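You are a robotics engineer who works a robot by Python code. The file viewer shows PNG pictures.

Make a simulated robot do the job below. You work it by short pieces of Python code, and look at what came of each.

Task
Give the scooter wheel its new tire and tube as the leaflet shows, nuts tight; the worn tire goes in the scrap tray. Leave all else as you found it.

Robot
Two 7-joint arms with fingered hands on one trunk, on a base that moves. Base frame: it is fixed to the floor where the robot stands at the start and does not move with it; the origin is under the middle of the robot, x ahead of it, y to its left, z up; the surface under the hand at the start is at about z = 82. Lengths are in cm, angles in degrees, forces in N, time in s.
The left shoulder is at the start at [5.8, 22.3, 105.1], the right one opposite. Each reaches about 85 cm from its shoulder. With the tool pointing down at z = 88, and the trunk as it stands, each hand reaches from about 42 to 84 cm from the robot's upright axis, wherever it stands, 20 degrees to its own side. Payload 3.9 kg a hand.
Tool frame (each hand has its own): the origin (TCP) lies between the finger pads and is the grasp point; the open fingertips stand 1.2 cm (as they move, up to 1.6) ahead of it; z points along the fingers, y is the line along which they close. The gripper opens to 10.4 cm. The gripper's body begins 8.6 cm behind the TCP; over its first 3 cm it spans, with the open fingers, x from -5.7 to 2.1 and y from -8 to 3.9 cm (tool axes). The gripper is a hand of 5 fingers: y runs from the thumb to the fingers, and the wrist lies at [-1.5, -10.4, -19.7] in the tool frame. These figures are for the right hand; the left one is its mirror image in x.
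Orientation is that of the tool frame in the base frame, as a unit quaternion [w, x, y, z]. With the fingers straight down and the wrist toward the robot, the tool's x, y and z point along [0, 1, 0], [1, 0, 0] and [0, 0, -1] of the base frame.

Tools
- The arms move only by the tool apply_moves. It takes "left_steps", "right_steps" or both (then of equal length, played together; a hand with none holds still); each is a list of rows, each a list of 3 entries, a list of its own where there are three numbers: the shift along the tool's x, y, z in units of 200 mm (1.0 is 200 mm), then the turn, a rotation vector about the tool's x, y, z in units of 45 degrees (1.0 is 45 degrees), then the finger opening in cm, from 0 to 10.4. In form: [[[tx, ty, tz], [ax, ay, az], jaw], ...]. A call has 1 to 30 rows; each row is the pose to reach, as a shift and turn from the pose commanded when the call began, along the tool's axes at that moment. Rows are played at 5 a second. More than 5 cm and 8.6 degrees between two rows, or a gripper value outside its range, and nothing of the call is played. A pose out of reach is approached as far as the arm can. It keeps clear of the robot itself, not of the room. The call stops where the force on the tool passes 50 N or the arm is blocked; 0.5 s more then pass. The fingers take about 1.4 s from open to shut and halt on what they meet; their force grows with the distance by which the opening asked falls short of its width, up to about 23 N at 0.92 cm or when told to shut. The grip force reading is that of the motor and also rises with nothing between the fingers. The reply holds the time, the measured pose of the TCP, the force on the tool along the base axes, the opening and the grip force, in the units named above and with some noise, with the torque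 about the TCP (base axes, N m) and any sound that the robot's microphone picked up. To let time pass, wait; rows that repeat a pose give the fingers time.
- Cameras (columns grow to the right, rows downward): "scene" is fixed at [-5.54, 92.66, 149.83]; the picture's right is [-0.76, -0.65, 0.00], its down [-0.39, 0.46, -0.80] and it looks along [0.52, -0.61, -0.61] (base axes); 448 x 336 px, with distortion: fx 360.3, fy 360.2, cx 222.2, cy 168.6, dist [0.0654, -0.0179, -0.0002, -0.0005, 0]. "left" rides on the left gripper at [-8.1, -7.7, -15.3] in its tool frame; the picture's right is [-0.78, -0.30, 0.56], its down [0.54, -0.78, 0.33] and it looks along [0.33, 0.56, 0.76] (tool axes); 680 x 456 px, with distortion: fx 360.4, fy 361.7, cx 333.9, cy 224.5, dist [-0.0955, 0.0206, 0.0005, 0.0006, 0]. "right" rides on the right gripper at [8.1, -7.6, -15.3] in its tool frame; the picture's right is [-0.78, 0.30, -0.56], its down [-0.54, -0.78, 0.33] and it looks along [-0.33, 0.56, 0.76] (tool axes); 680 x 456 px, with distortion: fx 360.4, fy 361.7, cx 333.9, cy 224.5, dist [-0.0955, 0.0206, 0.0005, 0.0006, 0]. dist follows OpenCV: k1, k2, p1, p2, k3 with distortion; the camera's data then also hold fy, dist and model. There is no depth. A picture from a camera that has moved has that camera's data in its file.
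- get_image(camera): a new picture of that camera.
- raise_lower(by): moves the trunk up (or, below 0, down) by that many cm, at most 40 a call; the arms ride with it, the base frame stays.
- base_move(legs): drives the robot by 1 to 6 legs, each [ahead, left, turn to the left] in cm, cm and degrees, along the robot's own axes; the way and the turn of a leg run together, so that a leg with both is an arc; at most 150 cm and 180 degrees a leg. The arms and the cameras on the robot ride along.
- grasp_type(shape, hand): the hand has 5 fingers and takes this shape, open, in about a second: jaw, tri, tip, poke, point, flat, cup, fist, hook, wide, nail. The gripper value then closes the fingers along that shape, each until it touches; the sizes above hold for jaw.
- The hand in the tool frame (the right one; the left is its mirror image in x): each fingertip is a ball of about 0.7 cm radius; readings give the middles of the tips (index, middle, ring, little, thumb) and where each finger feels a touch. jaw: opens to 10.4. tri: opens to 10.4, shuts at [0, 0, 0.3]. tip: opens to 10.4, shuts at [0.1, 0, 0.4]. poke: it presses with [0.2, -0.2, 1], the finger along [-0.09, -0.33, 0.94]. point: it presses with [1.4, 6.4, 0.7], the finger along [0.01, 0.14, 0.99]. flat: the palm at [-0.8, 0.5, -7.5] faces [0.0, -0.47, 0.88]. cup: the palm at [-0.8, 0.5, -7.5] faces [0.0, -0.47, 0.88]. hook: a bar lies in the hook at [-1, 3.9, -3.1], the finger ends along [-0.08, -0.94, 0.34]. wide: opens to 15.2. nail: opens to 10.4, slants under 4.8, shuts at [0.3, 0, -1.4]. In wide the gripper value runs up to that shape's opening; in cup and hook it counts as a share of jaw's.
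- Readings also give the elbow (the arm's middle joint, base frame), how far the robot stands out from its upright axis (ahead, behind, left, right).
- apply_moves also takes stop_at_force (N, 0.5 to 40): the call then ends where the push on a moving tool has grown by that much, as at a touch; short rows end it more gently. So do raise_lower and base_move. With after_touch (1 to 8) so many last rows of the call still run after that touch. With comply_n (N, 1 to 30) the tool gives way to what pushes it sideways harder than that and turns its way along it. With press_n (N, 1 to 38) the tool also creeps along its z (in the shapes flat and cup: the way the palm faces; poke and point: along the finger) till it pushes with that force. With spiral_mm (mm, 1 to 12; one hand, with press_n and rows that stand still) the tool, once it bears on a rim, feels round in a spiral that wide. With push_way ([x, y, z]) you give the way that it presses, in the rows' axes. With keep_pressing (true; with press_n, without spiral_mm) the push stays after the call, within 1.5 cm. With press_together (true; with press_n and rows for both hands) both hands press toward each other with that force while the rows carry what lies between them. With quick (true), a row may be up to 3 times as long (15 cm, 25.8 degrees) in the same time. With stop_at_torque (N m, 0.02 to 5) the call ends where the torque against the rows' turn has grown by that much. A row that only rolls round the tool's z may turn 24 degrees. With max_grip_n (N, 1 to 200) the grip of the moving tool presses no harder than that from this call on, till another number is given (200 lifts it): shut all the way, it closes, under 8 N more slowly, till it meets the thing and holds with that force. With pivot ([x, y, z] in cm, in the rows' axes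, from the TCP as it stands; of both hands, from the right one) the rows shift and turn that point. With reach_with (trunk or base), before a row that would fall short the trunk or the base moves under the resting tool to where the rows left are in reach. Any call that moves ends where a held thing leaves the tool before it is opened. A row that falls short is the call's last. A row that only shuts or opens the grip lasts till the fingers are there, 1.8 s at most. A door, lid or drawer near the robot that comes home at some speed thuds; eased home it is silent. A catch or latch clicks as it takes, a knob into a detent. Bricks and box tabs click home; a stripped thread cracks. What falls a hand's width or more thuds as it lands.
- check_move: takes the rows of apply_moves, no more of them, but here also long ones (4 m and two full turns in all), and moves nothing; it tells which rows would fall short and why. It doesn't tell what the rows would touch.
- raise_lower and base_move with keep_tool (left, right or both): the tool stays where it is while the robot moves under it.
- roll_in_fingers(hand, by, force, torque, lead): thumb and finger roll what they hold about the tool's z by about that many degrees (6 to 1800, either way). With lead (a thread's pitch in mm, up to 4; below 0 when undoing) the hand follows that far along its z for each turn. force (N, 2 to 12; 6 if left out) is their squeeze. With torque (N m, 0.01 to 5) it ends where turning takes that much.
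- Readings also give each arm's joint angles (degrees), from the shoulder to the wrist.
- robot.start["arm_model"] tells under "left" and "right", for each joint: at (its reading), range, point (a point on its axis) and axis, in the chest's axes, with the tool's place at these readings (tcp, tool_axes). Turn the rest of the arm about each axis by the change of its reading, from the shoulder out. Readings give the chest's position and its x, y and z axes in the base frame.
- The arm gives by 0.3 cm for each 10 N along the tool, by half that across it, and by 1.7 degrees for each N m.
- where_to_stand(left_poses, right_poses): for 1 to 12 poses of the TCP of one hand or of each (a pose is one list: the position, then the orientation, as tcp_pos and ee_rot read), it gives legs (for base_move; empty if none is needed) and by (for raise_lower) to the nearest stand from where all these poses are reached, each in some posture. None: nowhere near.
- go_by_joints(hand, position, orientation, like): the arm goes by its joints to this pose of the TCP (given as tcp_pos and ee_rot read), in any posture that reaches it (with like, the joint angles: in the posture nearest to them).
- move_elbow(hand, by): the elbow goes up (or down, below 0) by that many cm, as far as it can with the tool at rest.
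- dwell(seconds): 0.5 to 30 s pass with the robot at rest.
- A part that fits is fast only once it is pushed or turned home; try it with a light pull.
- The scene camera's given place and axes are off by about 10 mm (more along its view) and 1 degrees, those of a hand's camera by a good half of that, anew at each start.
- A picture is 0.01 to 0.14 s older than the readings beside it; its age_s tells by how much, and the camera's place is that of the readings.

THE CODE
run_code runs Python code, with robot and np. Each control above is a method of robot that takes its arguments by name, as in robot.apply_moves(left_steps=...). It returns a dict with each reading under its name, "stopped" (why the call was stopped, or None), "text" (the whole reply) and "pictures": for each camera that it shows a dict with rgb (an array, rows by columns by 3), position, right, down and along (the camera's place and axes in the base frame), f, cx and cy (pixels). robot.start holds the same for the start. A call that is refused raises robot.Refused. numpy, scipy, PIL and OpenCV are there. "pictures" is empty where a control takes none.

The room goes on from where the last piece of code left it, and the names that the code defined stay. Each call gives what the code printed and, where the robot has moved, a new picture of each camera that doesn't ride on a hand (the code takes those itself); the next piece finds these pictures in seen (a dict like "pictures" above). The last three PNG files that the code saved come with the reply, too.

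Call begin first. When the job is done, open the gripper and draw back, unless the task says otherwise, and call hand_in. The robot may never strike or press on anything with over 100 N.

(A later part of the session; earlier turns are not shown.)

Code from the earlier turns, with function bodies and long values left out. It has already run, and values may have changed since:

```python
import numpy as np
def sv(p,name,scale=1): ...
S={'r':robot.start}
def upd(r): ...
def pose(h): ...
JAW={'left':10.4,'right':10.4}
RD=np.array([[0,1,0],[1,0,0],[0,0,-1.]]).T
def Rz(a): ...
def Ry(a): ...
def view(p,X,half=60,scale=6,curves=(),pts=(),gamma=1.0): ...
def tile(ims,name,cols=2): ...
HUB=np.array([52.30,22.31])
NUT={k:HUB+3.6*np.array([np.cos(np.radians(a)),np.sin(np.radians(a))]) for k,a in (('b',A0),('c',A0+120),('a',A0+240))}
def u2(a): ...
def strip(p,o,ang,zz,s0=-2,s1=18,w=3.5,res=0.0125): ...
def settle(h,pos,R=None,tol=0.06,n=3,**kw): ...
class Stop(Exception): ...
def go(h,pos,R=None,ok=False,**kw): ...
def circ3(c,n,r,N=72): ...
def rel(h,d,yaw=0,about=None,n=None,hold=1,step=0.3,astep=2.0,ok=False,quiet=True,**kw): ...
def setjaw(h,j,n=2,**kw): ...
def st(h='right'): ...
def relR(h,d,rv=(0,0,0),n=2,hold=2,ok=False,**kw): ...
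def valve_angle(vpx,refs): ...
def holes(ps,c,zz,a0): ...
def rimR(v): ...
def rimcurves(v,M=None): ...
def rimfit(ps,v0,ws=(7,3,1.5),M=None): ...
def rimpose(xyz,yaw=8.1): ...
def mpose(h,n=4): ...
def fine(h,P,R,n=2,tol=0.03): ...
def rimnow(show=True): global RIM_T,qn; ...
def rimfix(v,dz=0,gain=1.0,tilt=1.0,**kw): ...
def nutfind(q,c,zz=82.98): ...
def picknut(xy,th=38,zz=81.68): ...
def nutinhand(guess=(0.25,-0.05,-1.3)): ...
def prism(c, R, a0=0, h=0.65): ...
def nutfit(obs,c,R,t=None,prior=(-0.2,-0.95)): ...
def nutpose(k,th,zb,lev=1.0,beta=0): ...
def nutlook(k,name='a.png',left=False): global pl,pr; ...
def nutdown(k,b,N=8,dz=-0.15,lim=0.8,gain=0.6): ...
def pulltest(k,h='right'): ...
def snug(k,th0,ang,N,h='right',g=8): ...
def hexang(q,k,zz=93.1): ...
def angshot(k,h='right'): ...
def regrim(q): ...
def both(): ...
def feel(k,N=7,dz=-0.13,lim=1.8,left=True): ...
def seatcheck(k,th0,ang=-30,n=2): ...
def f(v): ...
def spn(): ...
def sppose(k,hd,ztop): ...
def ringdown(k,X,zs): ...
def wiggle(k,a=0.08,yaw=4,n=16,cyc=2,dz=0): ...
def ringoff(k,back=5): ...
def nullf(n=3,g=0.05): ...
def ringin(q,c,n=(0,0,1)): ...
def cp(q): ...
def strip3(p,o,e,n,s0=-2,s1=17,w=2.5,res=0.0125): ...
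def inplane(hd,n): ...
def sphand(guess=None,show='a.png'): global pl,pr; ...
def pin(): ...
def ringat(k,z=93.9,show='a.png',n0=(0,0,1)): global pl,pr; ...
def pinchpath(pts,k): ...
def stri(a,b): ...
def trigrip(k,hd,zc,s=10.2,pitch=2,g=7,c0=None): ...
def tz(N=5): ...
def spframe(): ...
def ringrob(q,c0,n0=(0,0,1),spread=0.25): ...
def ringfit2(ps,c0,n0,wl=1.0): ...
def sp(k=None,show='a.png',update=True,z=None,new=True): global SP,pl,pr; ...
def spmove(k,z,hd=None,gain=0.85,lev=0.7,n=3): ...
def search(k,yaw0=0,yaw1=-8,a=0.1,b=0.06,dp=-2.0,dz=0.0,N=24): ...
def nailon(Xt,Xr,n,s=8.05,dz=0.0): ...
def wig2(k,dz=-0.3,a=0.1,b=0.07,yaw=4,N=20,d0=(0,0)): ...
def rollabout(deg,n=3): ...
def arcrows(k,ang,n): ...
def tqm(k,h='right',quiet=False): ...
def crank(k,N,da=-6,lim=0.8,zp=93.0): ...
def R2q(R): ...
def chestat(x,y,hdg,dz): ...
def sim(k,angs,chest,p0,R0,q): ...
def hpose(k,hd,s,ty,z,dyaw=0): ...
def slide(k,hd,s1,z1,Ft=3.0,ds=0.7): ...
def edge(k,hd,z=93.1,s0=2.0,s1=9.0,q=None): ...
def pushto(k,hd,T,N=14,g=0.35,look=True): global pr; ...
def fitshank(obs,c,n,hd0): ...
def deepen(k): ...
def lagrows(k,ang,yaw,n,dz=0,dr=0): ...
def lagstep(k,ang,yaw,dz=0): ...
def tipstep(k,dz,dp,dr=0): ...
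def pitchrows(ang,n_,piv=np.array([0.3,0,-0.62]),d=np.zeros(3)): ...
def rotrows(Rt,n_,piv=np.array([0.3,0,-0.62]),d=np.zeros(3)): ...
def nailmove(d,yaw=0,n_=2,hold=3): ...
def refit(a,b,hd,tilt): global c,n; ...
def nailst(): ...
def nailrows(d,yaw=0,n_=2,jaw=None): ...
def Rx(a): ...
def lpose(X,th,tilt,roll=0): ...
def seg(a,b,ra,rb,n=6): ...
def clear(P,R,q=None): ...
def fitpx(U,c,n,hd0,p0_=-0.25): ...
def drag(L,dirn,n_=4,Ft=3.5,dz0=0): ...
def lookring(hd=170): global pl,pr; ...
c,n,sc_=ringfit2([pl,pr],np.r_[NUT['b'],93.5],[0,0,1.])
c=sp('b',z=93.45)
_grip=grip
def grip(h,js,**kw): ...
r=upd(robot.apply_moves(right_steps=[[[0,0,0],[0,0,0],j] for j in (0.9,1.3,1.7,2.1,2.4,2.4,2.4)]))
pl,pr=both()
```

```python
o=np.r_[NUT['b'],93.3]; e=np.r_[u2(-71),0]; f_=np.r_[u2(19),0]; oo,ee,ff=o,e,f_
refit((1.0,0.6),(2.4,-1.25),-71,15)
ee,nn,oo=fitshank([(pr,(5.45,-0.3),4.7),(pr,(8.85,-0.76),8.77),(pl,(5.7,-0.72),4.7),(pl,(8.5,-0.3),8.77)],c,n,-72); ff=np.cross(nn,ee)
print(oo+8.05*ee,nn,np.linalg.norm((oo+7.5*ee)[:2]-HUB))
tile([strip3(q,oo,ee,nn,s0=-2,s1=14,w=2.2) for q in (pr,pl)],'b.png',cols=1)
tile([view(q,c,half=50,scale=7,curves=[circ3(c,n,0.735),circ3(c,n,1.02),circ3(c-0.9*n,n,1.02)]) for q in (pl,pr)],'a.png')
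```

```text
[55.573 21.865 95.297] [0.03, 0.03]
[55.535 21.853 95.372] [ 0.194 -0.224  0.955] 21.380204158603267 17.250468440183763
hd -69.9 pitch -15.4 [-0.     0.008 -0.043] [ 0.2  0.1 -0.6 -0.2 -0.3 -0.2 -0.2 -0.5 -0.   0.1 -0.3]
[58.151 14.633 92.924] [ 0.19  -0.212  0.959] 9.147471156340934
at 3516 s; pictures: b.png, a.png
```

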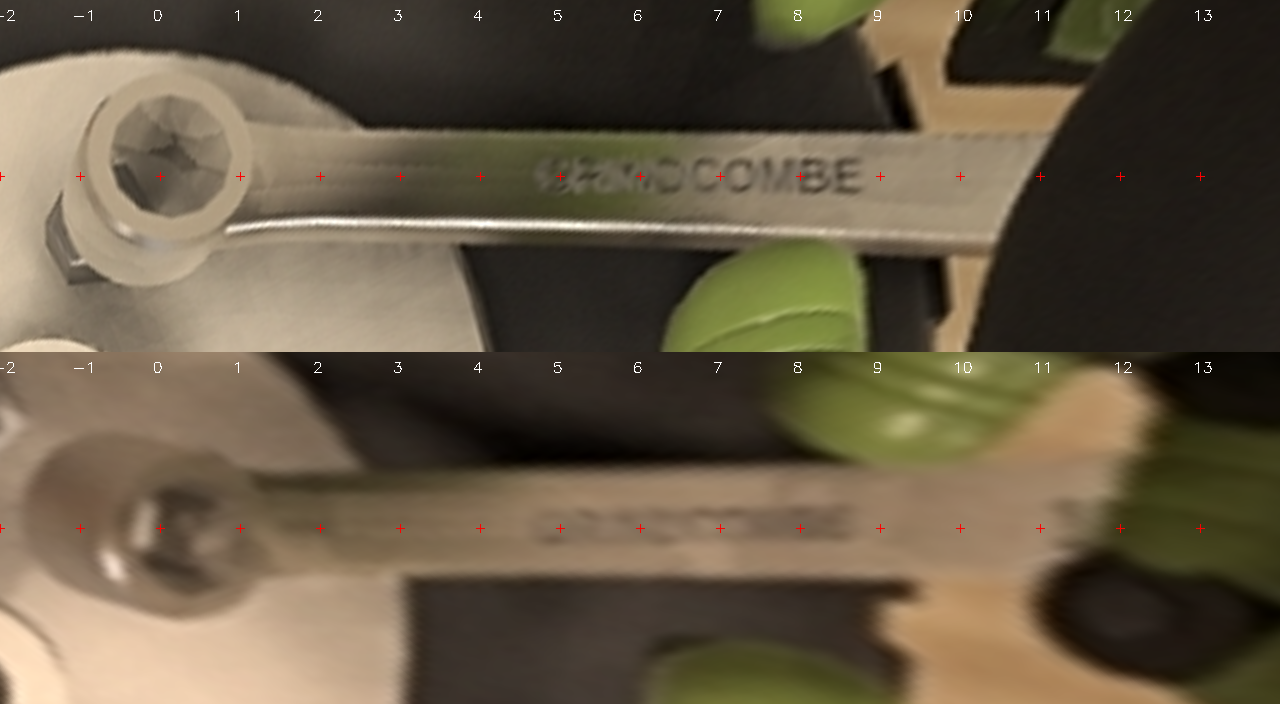

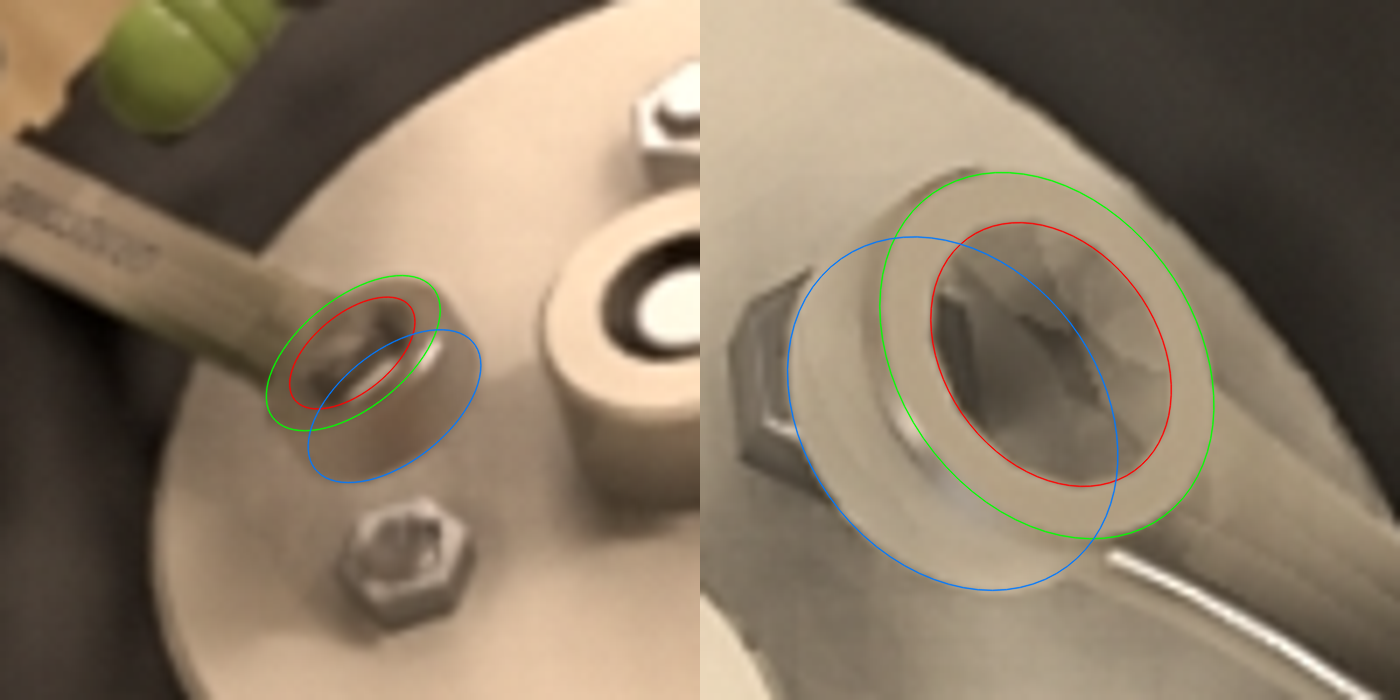

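```python
def closeon(N=5):
    for i in range(3):
        r=_grip('right',[0,0,0,0],max_grip_n=N)
        if not r['stopped']: break
    r=upd(robot.dwell(seconds=0.5)); st(); tc=S['r'].get('right_touch'); print(tc)
    if not (tc and tc[0] and tc[4] and 0.8<r['right_gripper_width']<1.35): raise Stop('grip not as expected')
n,top=nailon(oo+6.8*ee,oo+0.25*nn,nn,s=8.0)
r=upd(robot.dwell(seconds=0.5))
for i in range(4):
    if np.array(S['r']['right_mean force'])@n>2.0: break
    r=relR('right',-0.08*n,n=1,hold=3)
st(); print(S['r'].get('right_touch'))
closeon()
SP={'c':np.array([8.1,-0.1,-1.55]),'n':np.array([0,0,-1.])}; c=sp('b')
```

```text
L 6.799999999999998 e.n 6.204623183606887e-16
[58.07  14.865 91.844]
[58.23 14.67 92.41] F [0.4, 0.0, 0.3] Ttool [-0.    0.02 -0.01] w 2.39 gf 0.0 tipz [-1.38, -4.81, -5.49, -6.26, -1.51]
[57.98 14.97 91.6 ] F [0.9, -0.8, 1.9] Ttool [-0.02 -0.02  0.01] w 2.45 gf 0.1 tipz [-1.38, -4.81, -5.49, -6.26, -1.51]
[ 0.061 -0.02   0.273] [[0.58, 1.52, -0.71], None, None, None, None]
[58.01 15.   91.65] F [0.83, 0.23, 2.63] Ttool [-0.05  0.01  0.02] w 2.35 gf 0.0 tipz [-1.41, -4.81, -5.49, -6.26, -1.51]
[[0.61, 1.52, -0.74], None, None, None, None]
right t 3529.1 pos [58.01, 14.98, 91.65] q [-0.141, 0.562, 0.814, 0.037] F [0.9, 0.5, 3.5] T [0.01, 0.01, 0.0] w 0.94 gf 4.5 stop None
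   >> left_mean force: [0.1, -0.15, -0.16]
   >> right_mean force: [1.74, -0.08, 2.98]
   >> right_touch: [[0.18, 0.7, -0.8], -, -, -, [-0.02, -0.83, -0.86]]
   >> right joints allow a turn about the tool's z of: [110.0, -40.0]
   tips [[0.31, 1.09, -1.36], [-0.83, -0.45, -5.5], [-2.42, -0.71, -6.2], [-3.56, -0.78, -6.69], [0.33, -1.33, -1.54]]
[58.01 14.98 91.65] F [1.03, -0.6, 3.41] Ttool [ 0.02  0.02 -0.01] w 0.94 gf 4.7 tipz [-1.36, -5.64, -6.42, -6.9, -1.54]
[[0.14, 0.73, -0.84], None, None, None, [-0.03, -0.84, -0.85]]
off [-0.33 -0.92] z 95.31 hd -70.3 pitch 13.0 roll 6.3 | tool [ 8.04 -0.11 -1.53] [0.04 0.01] sc 22.4 pin 92.57 w 0.94 F [0.82, -1.02, 3.54] [-0.78, -0.88]
at 3532 s; pictures: scene, a.png
```

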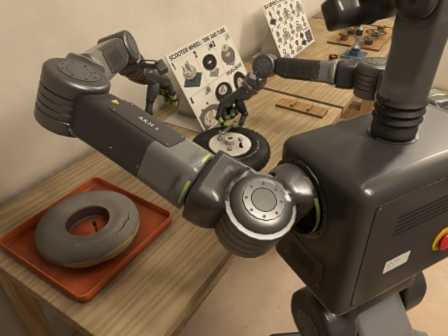

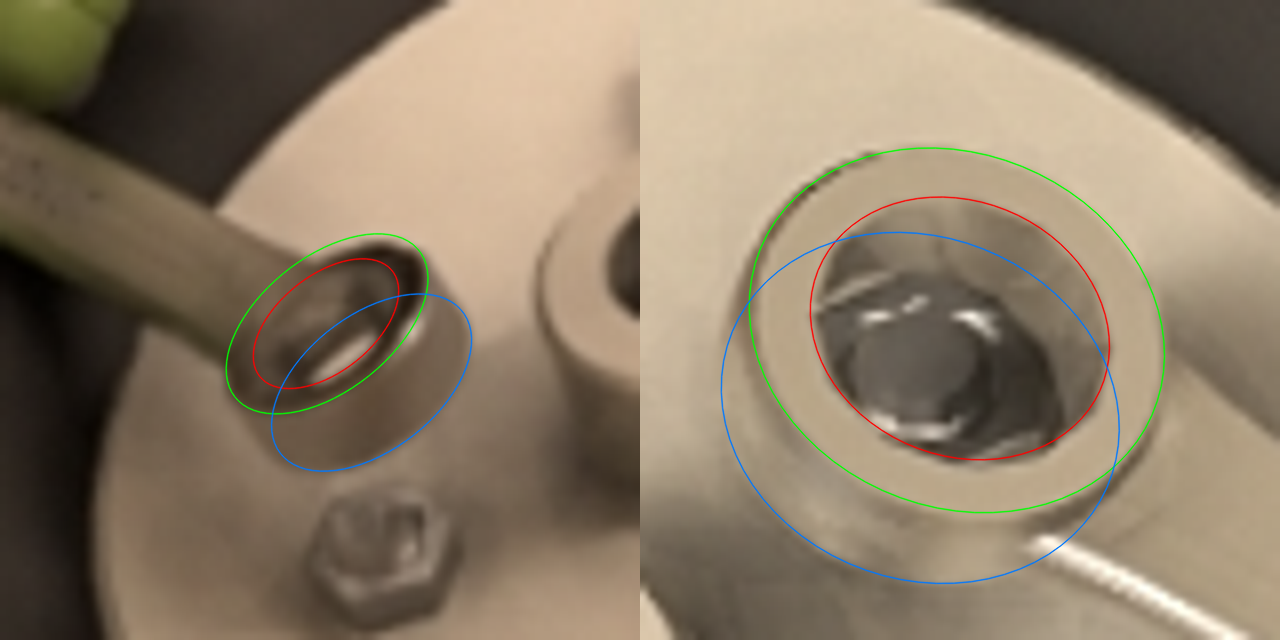

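```python
R=Rz(-71+90)@RD@Ry(3.0); SP={'c':np.array([8.08,-0.1,-1.1]),'n':np.array([0.05,0,-1.])}
P=np.r_[NUT['b'],94.7]-R@SP['c']
r=relR('right',0.4*n,n=3,hold=0)
r=go('right',P,R,step=0.25,astep=1.6,quiet=True,hold=2); c=sp('b')
```

```text
off [-0.62  0.01] z 94.57 hd -66.9 pitch -2.7 roll 2.4 | tool [ 8.17 -0.63 -0.77] [0.1  0.03] sc 20.4 pin 94.28 w 0.73 F [-0.18, 0.06, -1.15] [-0.75, -0.7]
at 3539 s; pictures: scene, a.png
```

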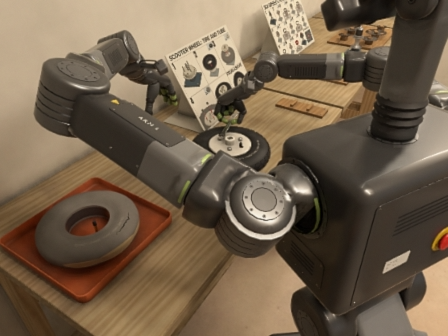

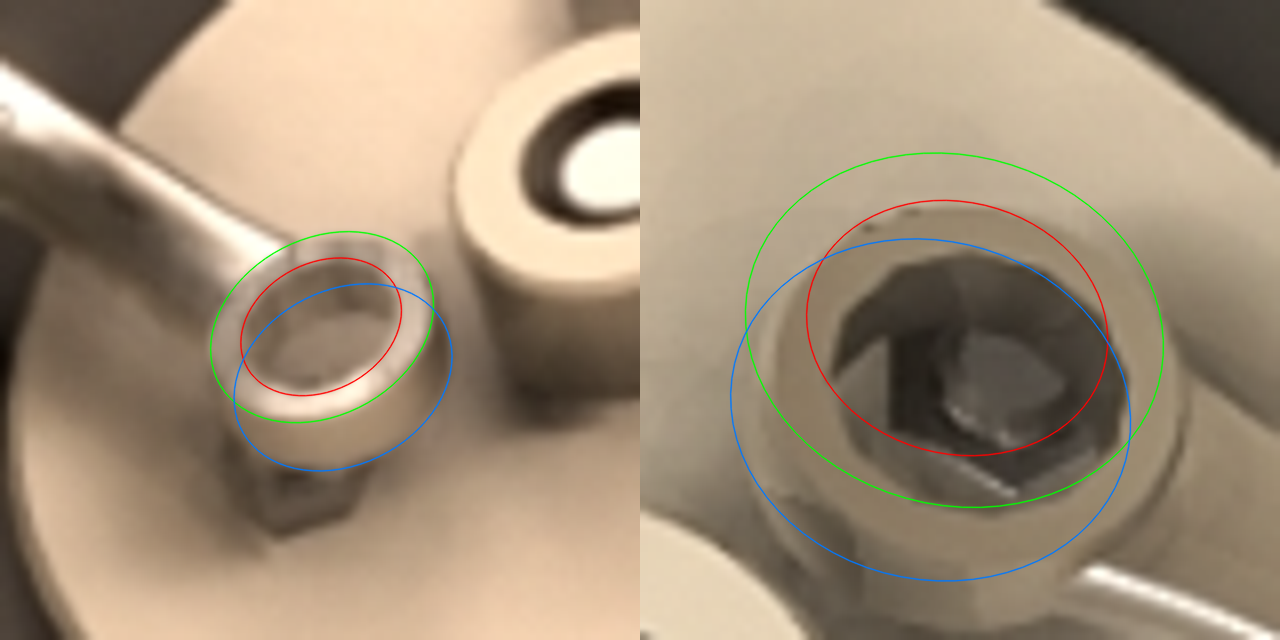

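```python
SP['c']=SP['c']+np.array([-0.05,-0.25,0.1]); SP['n']=np.array([0.08,-0.03,-1]); c=sp('b',new=False,show='b.png')
spmove('b',94.35,hd=-72,gain=0.8,lev=0,n=5); c=sp('b')
```

```text
off [-0.63 -0.22] z 94.30 hd -66.1 pitch -1.6 roll 0.2 | tool [ 7.94 -0.72 -0.52] [ 0.08 -0.  ] sc 24.5 pin 94.28 w 0.73 F [-0.18, 0.06, -1.15] [-0.75, -0.7]
off [-0.07 -0.03] z 94.25 hd -72.0 pitch -2.3 roll -2.0 | tool [ 8.01 -0.67 -0.65] [ 0.09 -0.04] sc 24.5 pin 94.10 w 0.71 F [0.05, -0.08, -0.84] [-0.8, -0.71]
at 3545 s; pictures: scene, b.png, a.png
```

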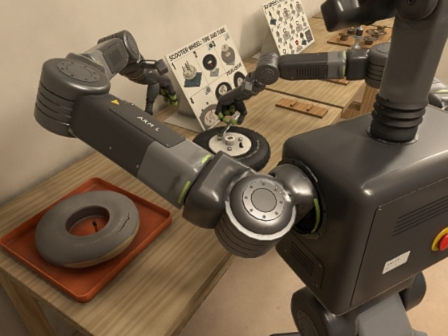

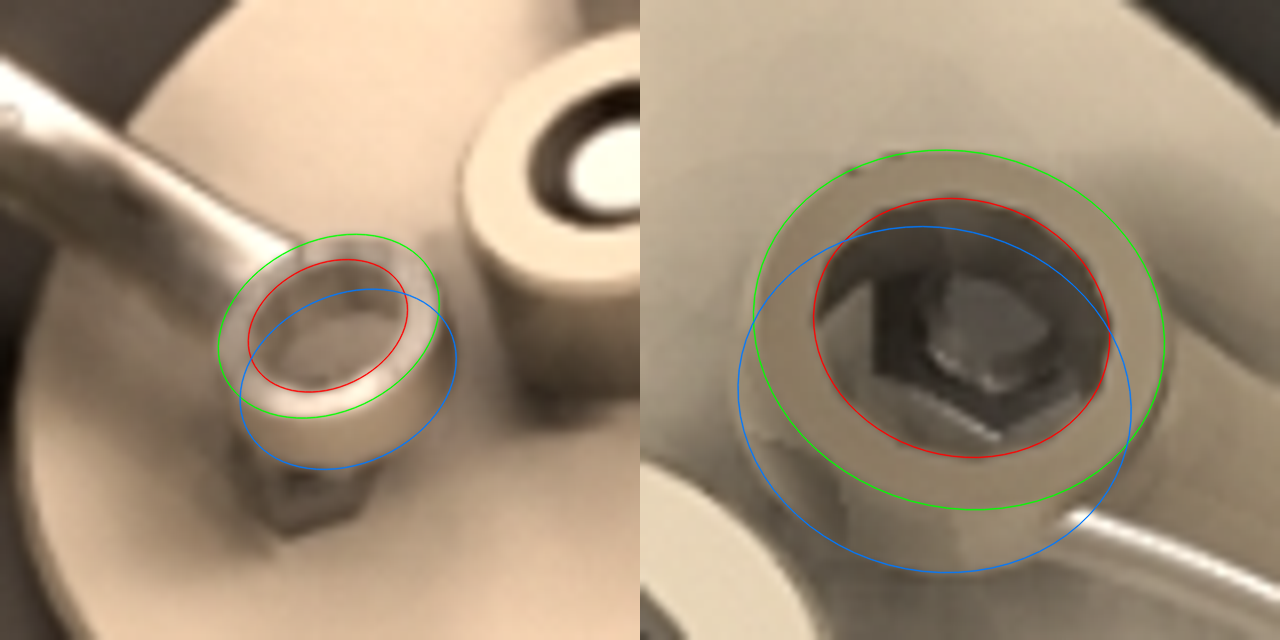

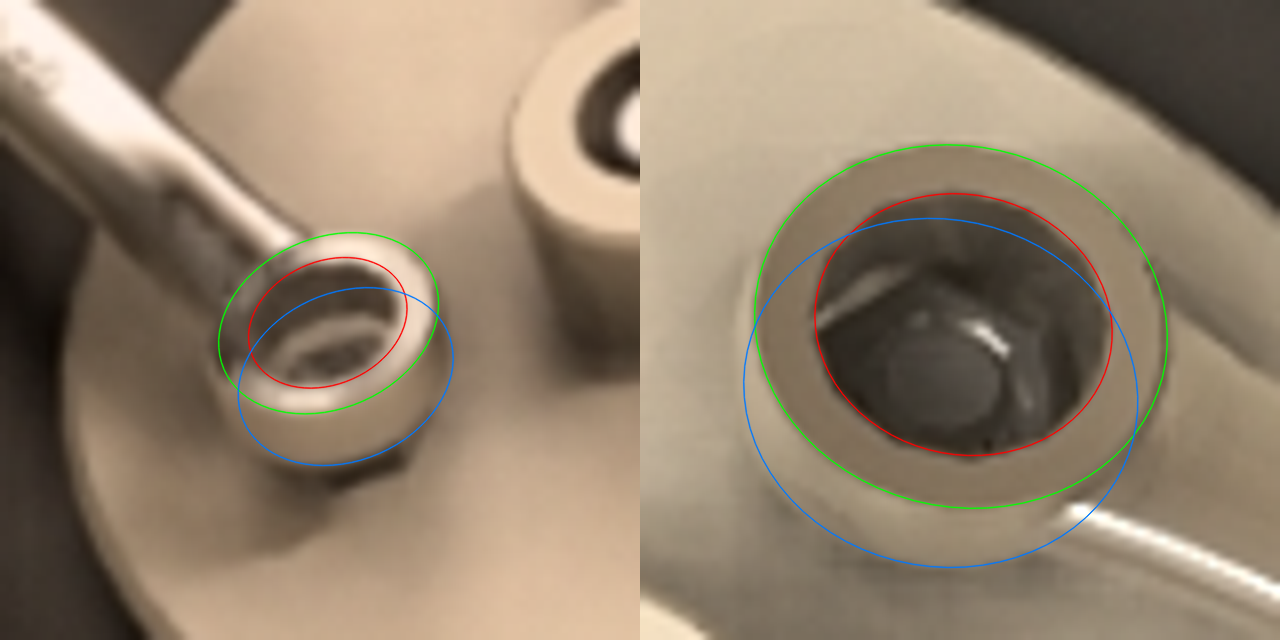

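```python
wig2('b',dz=-0.75,d0=(0.06,0.03),a=0.06,b=0.05,yaw=2.5,N=20); c=sp('b',z=93.7)
```

```text
off [0.24 0.01] z 93.87 hd -74.3 pitch -0.8 roll 2.4 | tool [ 8.   -0.41 -0.89] [0.06 0.04] sc 16.8 pin 93.52 w 0.68 F [-0.61, 0.05, -0.83] [-0.78, -0.8]
at 3554 s; pictures: scene, a.png
```

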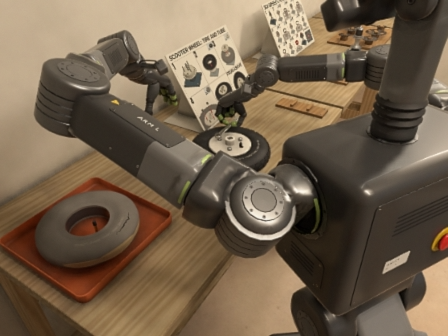

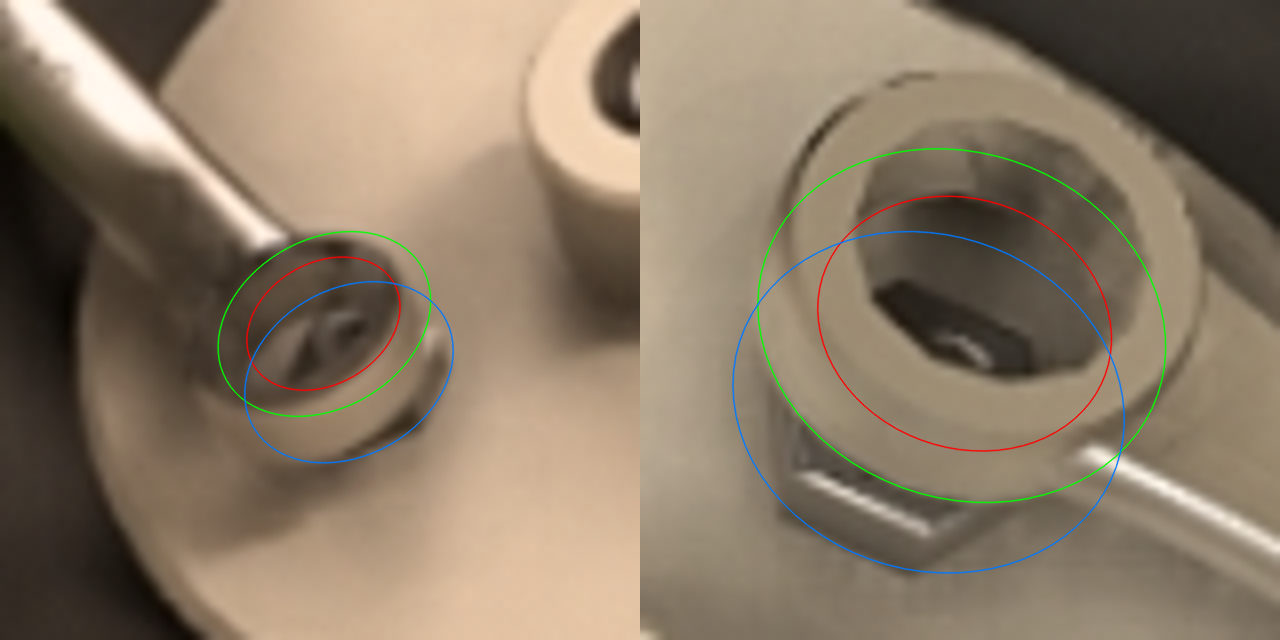

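```python
SP['c']=SP['c']+np.array([0.0,0.25,-0.3]); c=sp('b',new=False,show='b.png')
cc=S['ring'][0]; d=NUT['b']-cc[:2]
pinchpath([(0,0,0.15,0,0),(d[0]*0.25,d[1]*0.25,0.3,0,0),(d[0]*0.5,d[1]*0.5,0.35,0,0),(d[0]*0.75,d[1]*0.75,0.35,0,0)]+[(d[0]*0.9,d[1]*0.9,0.3,0,0)]*3,'b'); c=sp('b')
```

```text
off [0.46 0.11] z 94.33 hd -76.0 pitch 1.7 roll 3.1 | tool [ 8.07 -0.18 -1.35] [0.02 0.05] sc 21.2 pin 93.52 w 0.68 F [-0.61, 0.05, -0.83] [-0.78, -0.8]
off [-0.51 -0.19] z 94.58 hd -71.8 pitch 1.0 roll 1.9 | tool [ 8.03 -0.75 -1.28] [0.03 0.03] sc 22.6 pin 93.84 w 0.72 F [0.14, 0.29, -0.41] [-0.79, -0.78]
at 3559 s; pictures: scene, b.png, a.png
```

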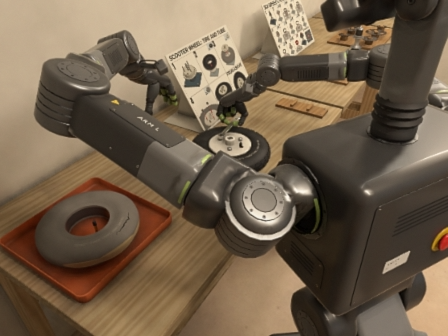

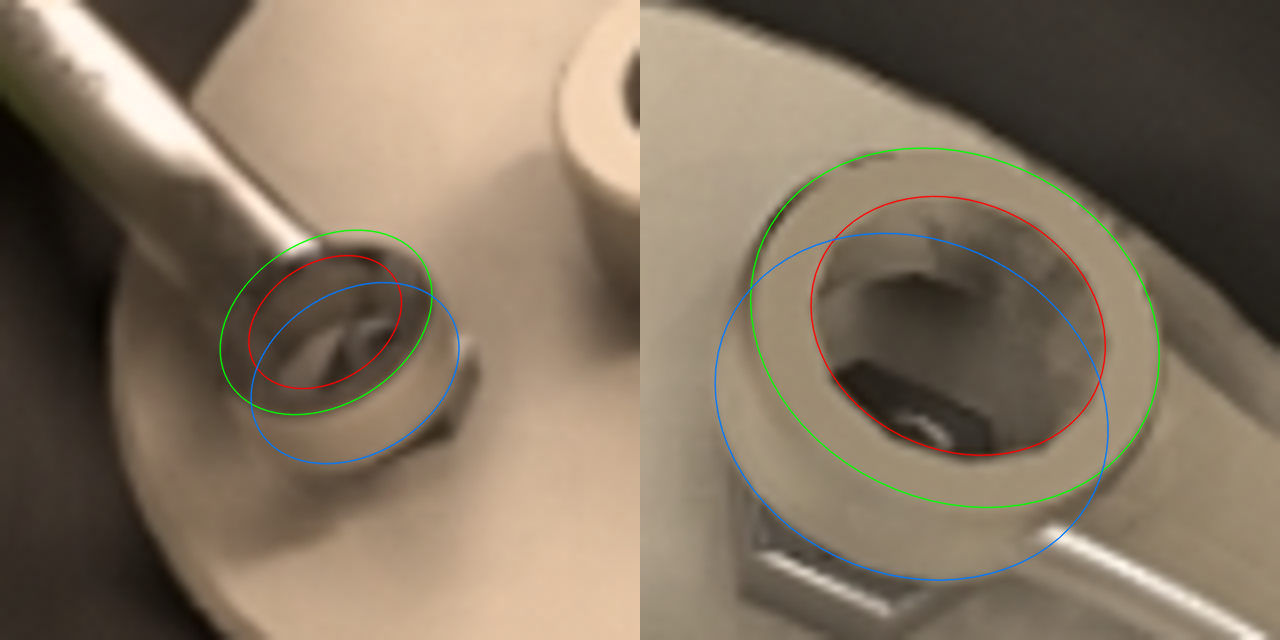

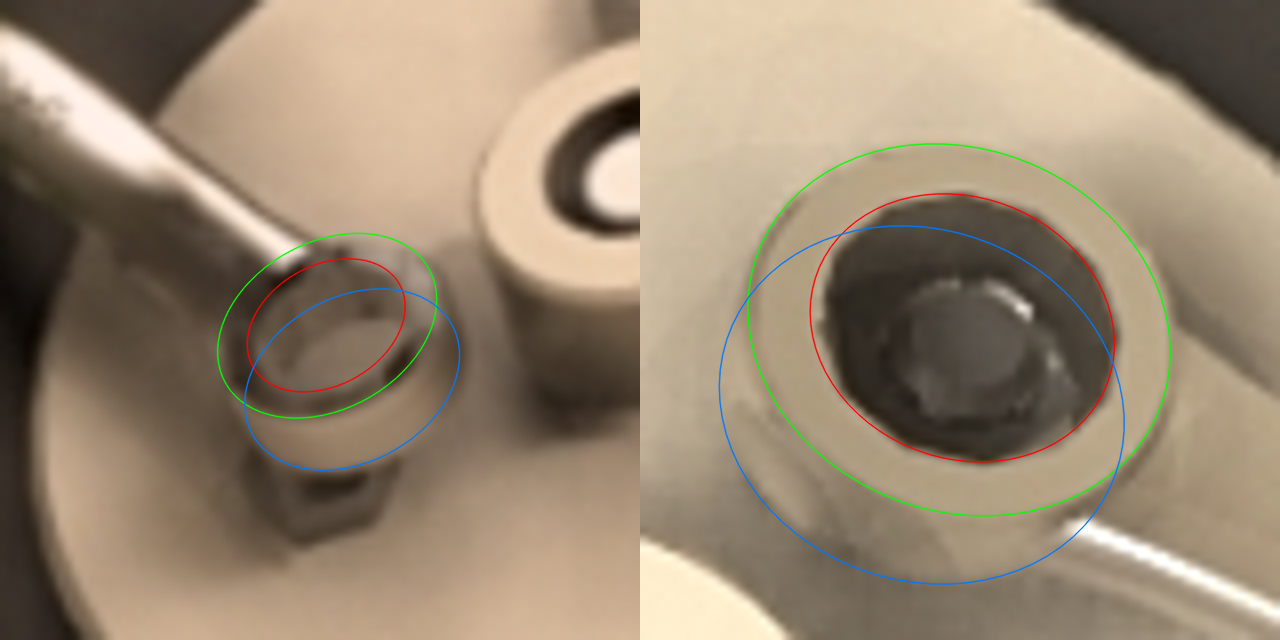

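```python
d=NUT['b']-S['ring'][0][:2]
pts=[(0,0,-0.15*i,0,0) for i in (1,2,3)]+[(d[0]*i/8*1.15,d[1]*i/8*1.15,-0.45-0.02*i,0,0) for i in range(1,9)]
pinchpath(pts+[pts[-1]]*3,'b'); SP['c']=SP['c']+np.array([0,0.15,0]); c=sp('b')
```

```text
right t 3563.5 pos [58.26, 15.22, 92.41] q [-0.019, 0.62, 0.784, 0.014] F [0.6, -0.4, 0.3] T [0.0, 0.02, 0.0] w 0.0 gf 4.4 stop stopped in row 9 (right hand): the held thing left the tool; the commanded pose is now the measured one
   >> right joints allow a turn about the tool's z of: [120.0, -70.0]
   >> stopped in row 9 (right hand): the held thing left the tool; the commanded pose is now the measured one
Traceback (most recent call last):
  File "code337", line 3, in <module>
    pinchpath(pts+[pts[-1]]*3,'b'); SP['c']=SP['c']+np.array([0,0.15,0]); c=sp('b')
    ~~~~~~~~~^^^^^^^^^^^^^^^^^^^^^
  File "code196", line 8, in pinchpath
    if r['stopped']: brief(r,h); raise Stop(r['stopped'])
                                 ^^^^^^^^^^^^^^^^^^^^^^^^
Stop: stopped in row 9 (right hand): the held thing left the tool; the commanded pose is now the measured one
at 3564 s; pictures: scene
```

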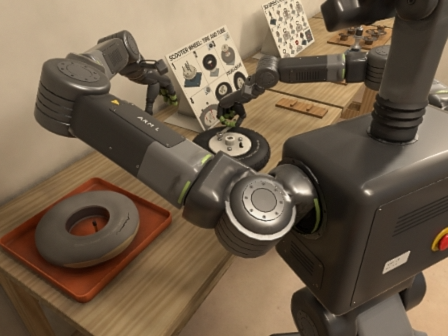

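```python
r=rel('right',[0,0,0.5],n=2,hold=0); r=setjaw('right',2.4,n=3)
pl,pr=both()
tile([strip(q,NUT['b'],-71,93.3,s0=-2,s1=16,w=3) for q in (pr,pl)],'b.png',cols=1)
tile([view(q,np.r_[NUT['b'],93.8],half=50,scale=7) for q in (pl,pr)],'a.png')
```

```text
at 3570 s; pictures: scene, b.png, a.png
```

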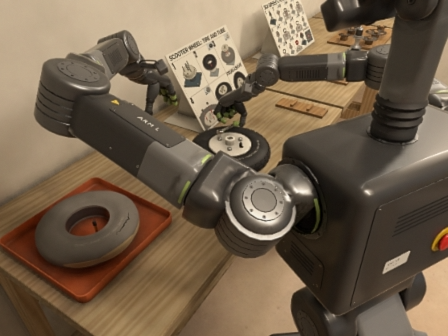

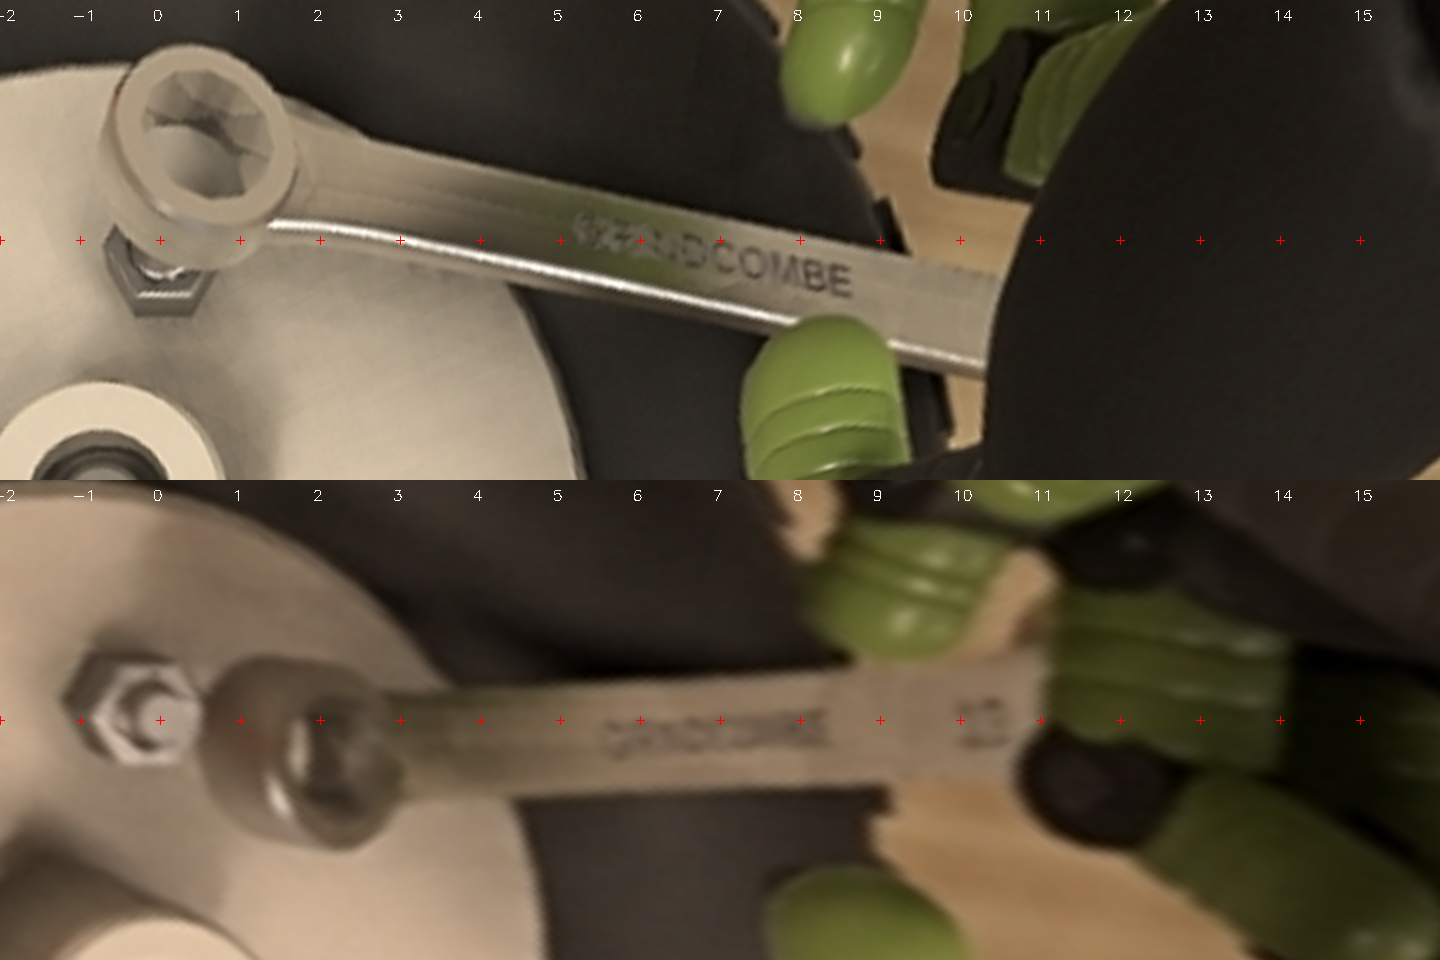

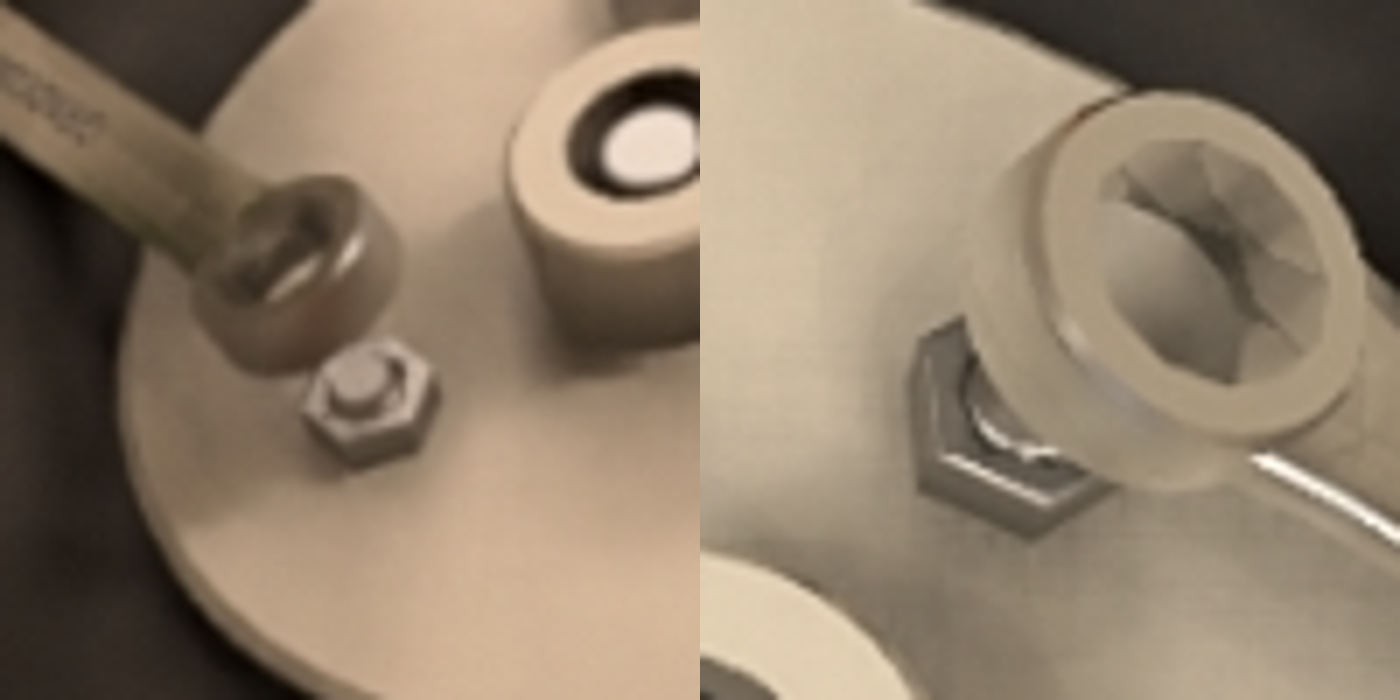

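```python
o=np.r_[NUT['b'],93.3]; e=np.r_[u2(-71),0]; f_=np.r_[u2(19),0]; oo,ee,ff=o,e,f_
refit((0.6,1.3),(2.2,-0.5),-71,15)
ee,nn,oo=fitshank([(pr,(5.15,0.15),4.7),(pr,(8.65,-0.53),8.77),(pl,(5.5,-0.25),4.7),(pl,(8.35,-0.1),8.77),(pl,(10.25,-0.05),11.8)],c,n,-75); ff=np.cross(nn,ee)
print(oo+2.8*ee,nn,np.linalg.norm((oo+7.5*ee)[:2]-HUB))
tile([strip3(q,oo,ee,nn,s0=-2,s1=14,w=2.2) for q in (pr,pl)],'b.png',cols=1)
top=oo+2.8*ee; RG=np.c_[-ee,np.cross(-nn,-ee),-nn]; PG=top-RG@np.array([0.1,-0.12,-1.25])
r=rel('right',[0,0,2.2],step=0.5,hold=0)
r=go('right',PG+2.4*nn,RG,jaw=2.4,step=0.5,astep=3,quiet=True,hold=1); settle('right',PG+2.4*nn,RG,tol=0.1,n=2)
r=go('right',PG+0.9*nn,RG,step=0.25,quiet=True,hold=1,stop_at_force=1.5); settle('right',PG+0.9*nn,RG,tol=0.08,n=2,stop_at_force=1.5)
pl,pr=both(); st()
tile([view(pr,top,half=70,scale=5,pts=[top]),view(pl,top,half=50,scale=7,pts=[top])],'a.png')
```

```text
[56.155 22.32  95.345] [0.02, 0.02]
[56.147 22.302 95.441] [ 0.2   -0.267  0.943] 20.072223538655823 19.47881932371152
hd -73.5 pitch -15.6 [ 0.004  0.028 -0.051] [ 0.5  0.  -0.6 -0.2  0.1 -0.3  0.3 -0.2 -0.3 -0.1  0.   0.2 -0.4]
[56.864 19.808 94.366] [ 0.187 -0.224  0.956] 9.000817897728378
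[57.06 19.68 94.17] F [-0.35, -0.04, -0.06] Ttool [ 0.03 -0.01  0.05] w 2.54 gf 0.0 tipz [-1.4, -4.66, -5.54, -6.25, -1.51]
at 3582 s; pictures: scene, b.png, a.png
```

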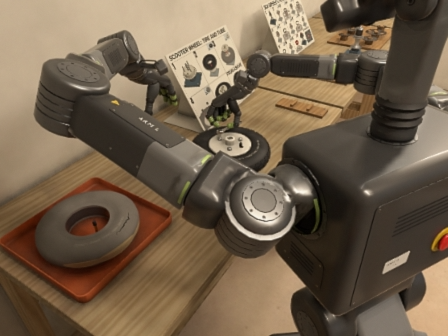

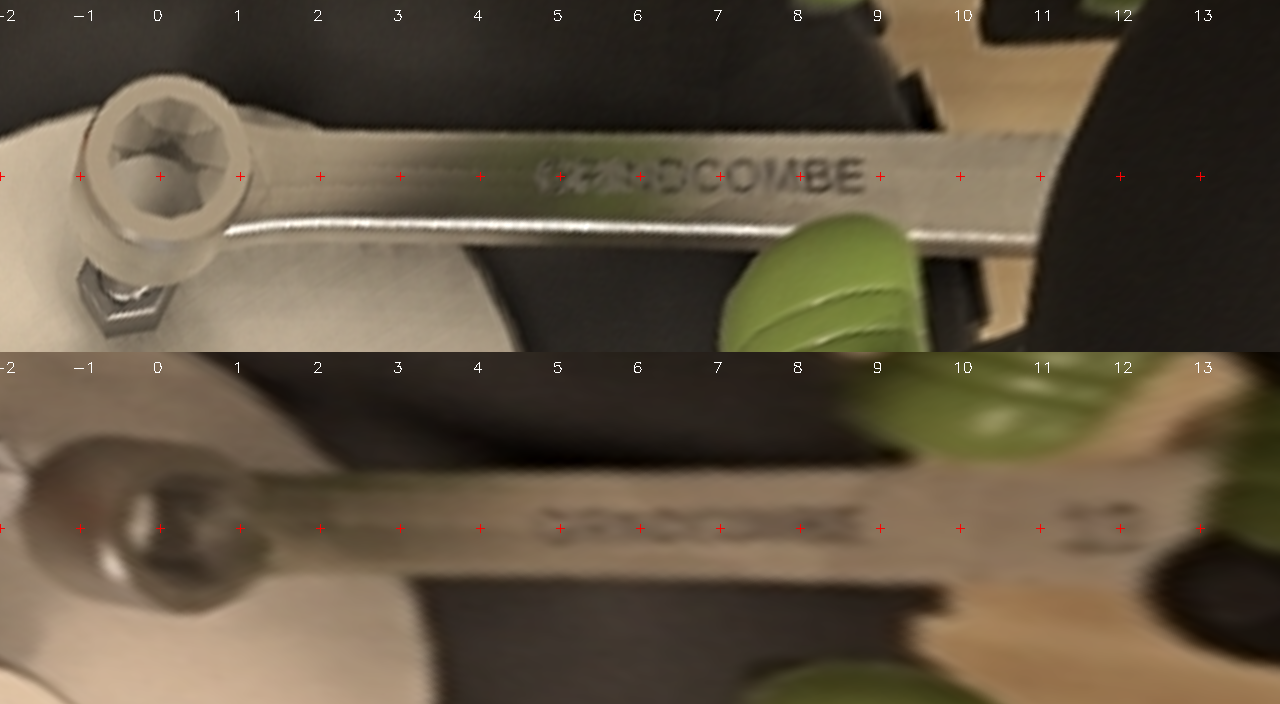

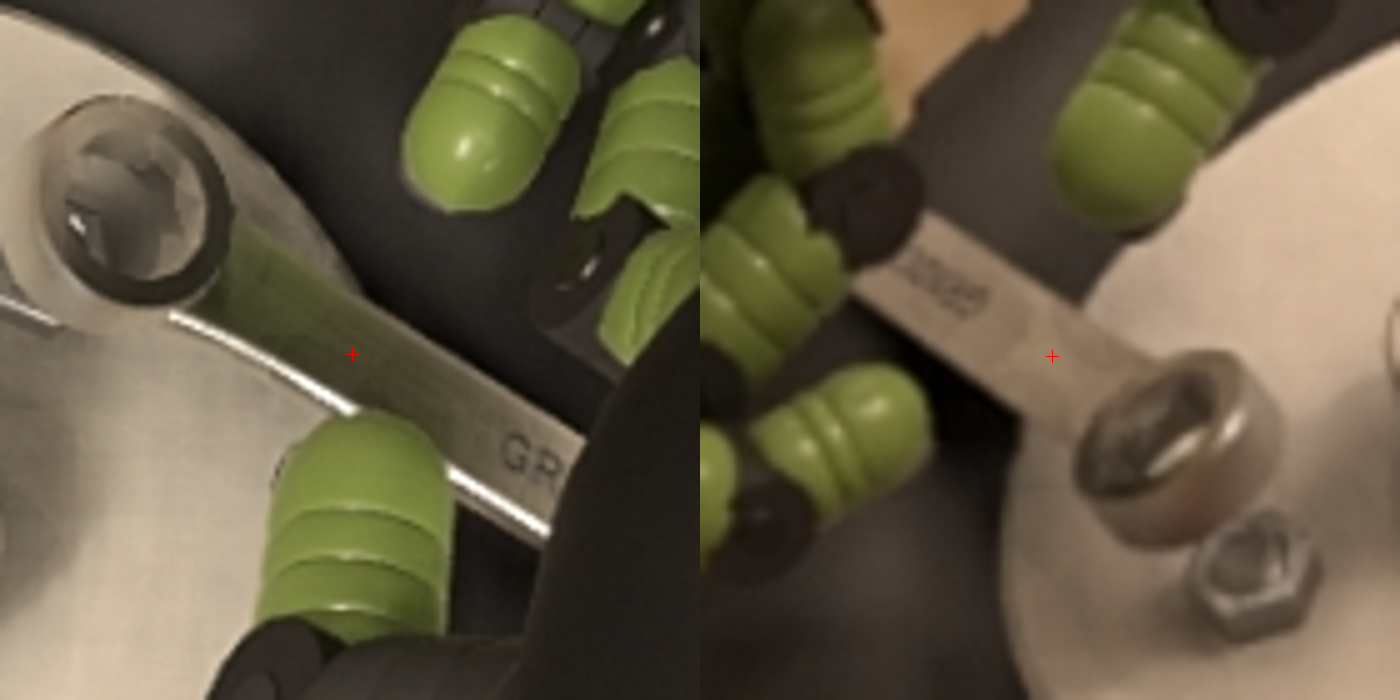

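```python
Pt=PG-0.1*nn
r=go('right',Pt,RG,step=0.2,quiet=True,hold=1,stop_at_force=2); settle('right',Pt,RG,tol=0.08,n=2,stop_at_force=2); print((pose('right')[0]-PG)@RG)
closeon()
SP={'c':np.array([2.9,-0.1,-1.6]),'n':np.array([0,0,-1.])}; c=sp('b')
```

```text
[-0.05  -0.127 -0.03 ]
right t 3589.8 pos [56.67, 19.92, 93.16] q [-0.146, 0.585, 0.797, 0.034] F [0.0, 0.2, 0.1] T [0.01, -0.01, -0.01] w 0.6 gf 5.1 stop None
   >> left_mean force: [-0.04, 0.24, 0.09]
   >> right_mean force: [0.15, -0.25, -0.11]
   >> right_touch: [[-0.04, 0.44, -0.69], -, -, -, [-0.19, -0.87, -0.62]]
   >> right joints allow a turn about the tool's z of: [120.0, -60.0]
   tips [[0.39, 0.96, -1.25], [-0.81, -0.34, -5.58], [-2.4, -0.71, -6.25], [-3.6, -0.74, -6.82], [0.35, -1.36, -1.56]]
[56.67 19.93 93.16] F [-0.05, -0.44, 0.0] Ttool [ 0.02 -0.   -0.03] w 0.6 gf 5.0 tipz [-1.25, -5.69, -6.4, -6.93, -1.56]
[[0.03, 0.41, -0.75], None, None, None, [-0.15, -0.79, -0.67]]
Traceback (most recent call last):
  File "code340", line 3, in <module>
    closeon()
    ~~~~~~~^^
  File "code332", line 6, in closeon
    if not (tc and tc[0] and tc[4] and 0.8<r['right_gripper_width']<1.35): raise Stop('grip not as expected')
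                                                                           ^^^^^^^^^^^^^^^^^^^^^^^^^^^^^^^^^^
Stop: grip not as expected
at 3591 s; pictures: scene
```

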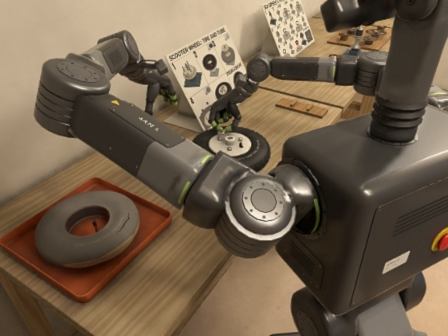

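```python
r=upd(robot.apply_moves(right_steps=[[[0,0,0],[0,0,0],j] for j in (1.2,1.7,2.2,2.2)])); JAW['right']=2.2
r=relR('right',-0.33*nn+RG[:,1]*0.1,n=3,hold=2)
pl,pr=both(); print((pose('right')[0]-PG)@RG)
tile([strip3(q,oo,ee,nn,s0=-2,s1=10,w=2.2) for q in (pr,pl)],'b.png',cols=1)
try: closeon()
except Stop as ex: print(ex)
SP={'c':np.array([2.9,-0.1,-1.6]),'n':np.array([0,0,-1.])}; c=sp('b')
```

```text
[-0.011 -0.072  0.403]
right t 3601.2 pos [56.63, 20.07, 92.74] q [-0.146, 0.585, 0.797, 0.034] F [0.7, -0.8, 0.6] T [0.01, -0.01, -0.01] w 0.74 gf 5.4 stop None
   >> left_mean force: [-0.08, 0.13, -0.01]
   >> right_mean force: [-0.01, -0.19, 0.16]
   >> right_touch: [[0.4, 0.52, -1.31], -, -, -, [0.27, -0.67, -1.54]]
   >> right joints allow a turn about the tool's z of: [120.0, -60.0]
   tips [[0.38, 0.95, -1.3], [-0.79, -0.3, -5.5], [-2.5, -0.65, -6.28], [-3.59, -0.76, -6.81], [0.32, -1.29, -1.46]]
[56.63 20.08 92.75] F [0.26, -0.61, 0.08] Ttool [-0.01 -0.    0.02] w 0.74 gf 5.6 tipz [-1.28, -5.76, -6.42, -6.89, -1.55]
[[0.34, 0.51, -1.41], None, None, None, [0.29, -0.7, -1.5]]
grip not as expected
off [ 0.18 -0.59] z 95.38 hd -74.1 pitch 15.6 roll 10.3 | tool [ 2.84 -0.18 -1.93] [-0.01  0.06] sc 21.1 pin 93.66 w 0.74 F [-0.05, -0.32, 0.07] [-1.43, -1.49]
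at 3604 s; pictures: scene, b.png, a.png
```

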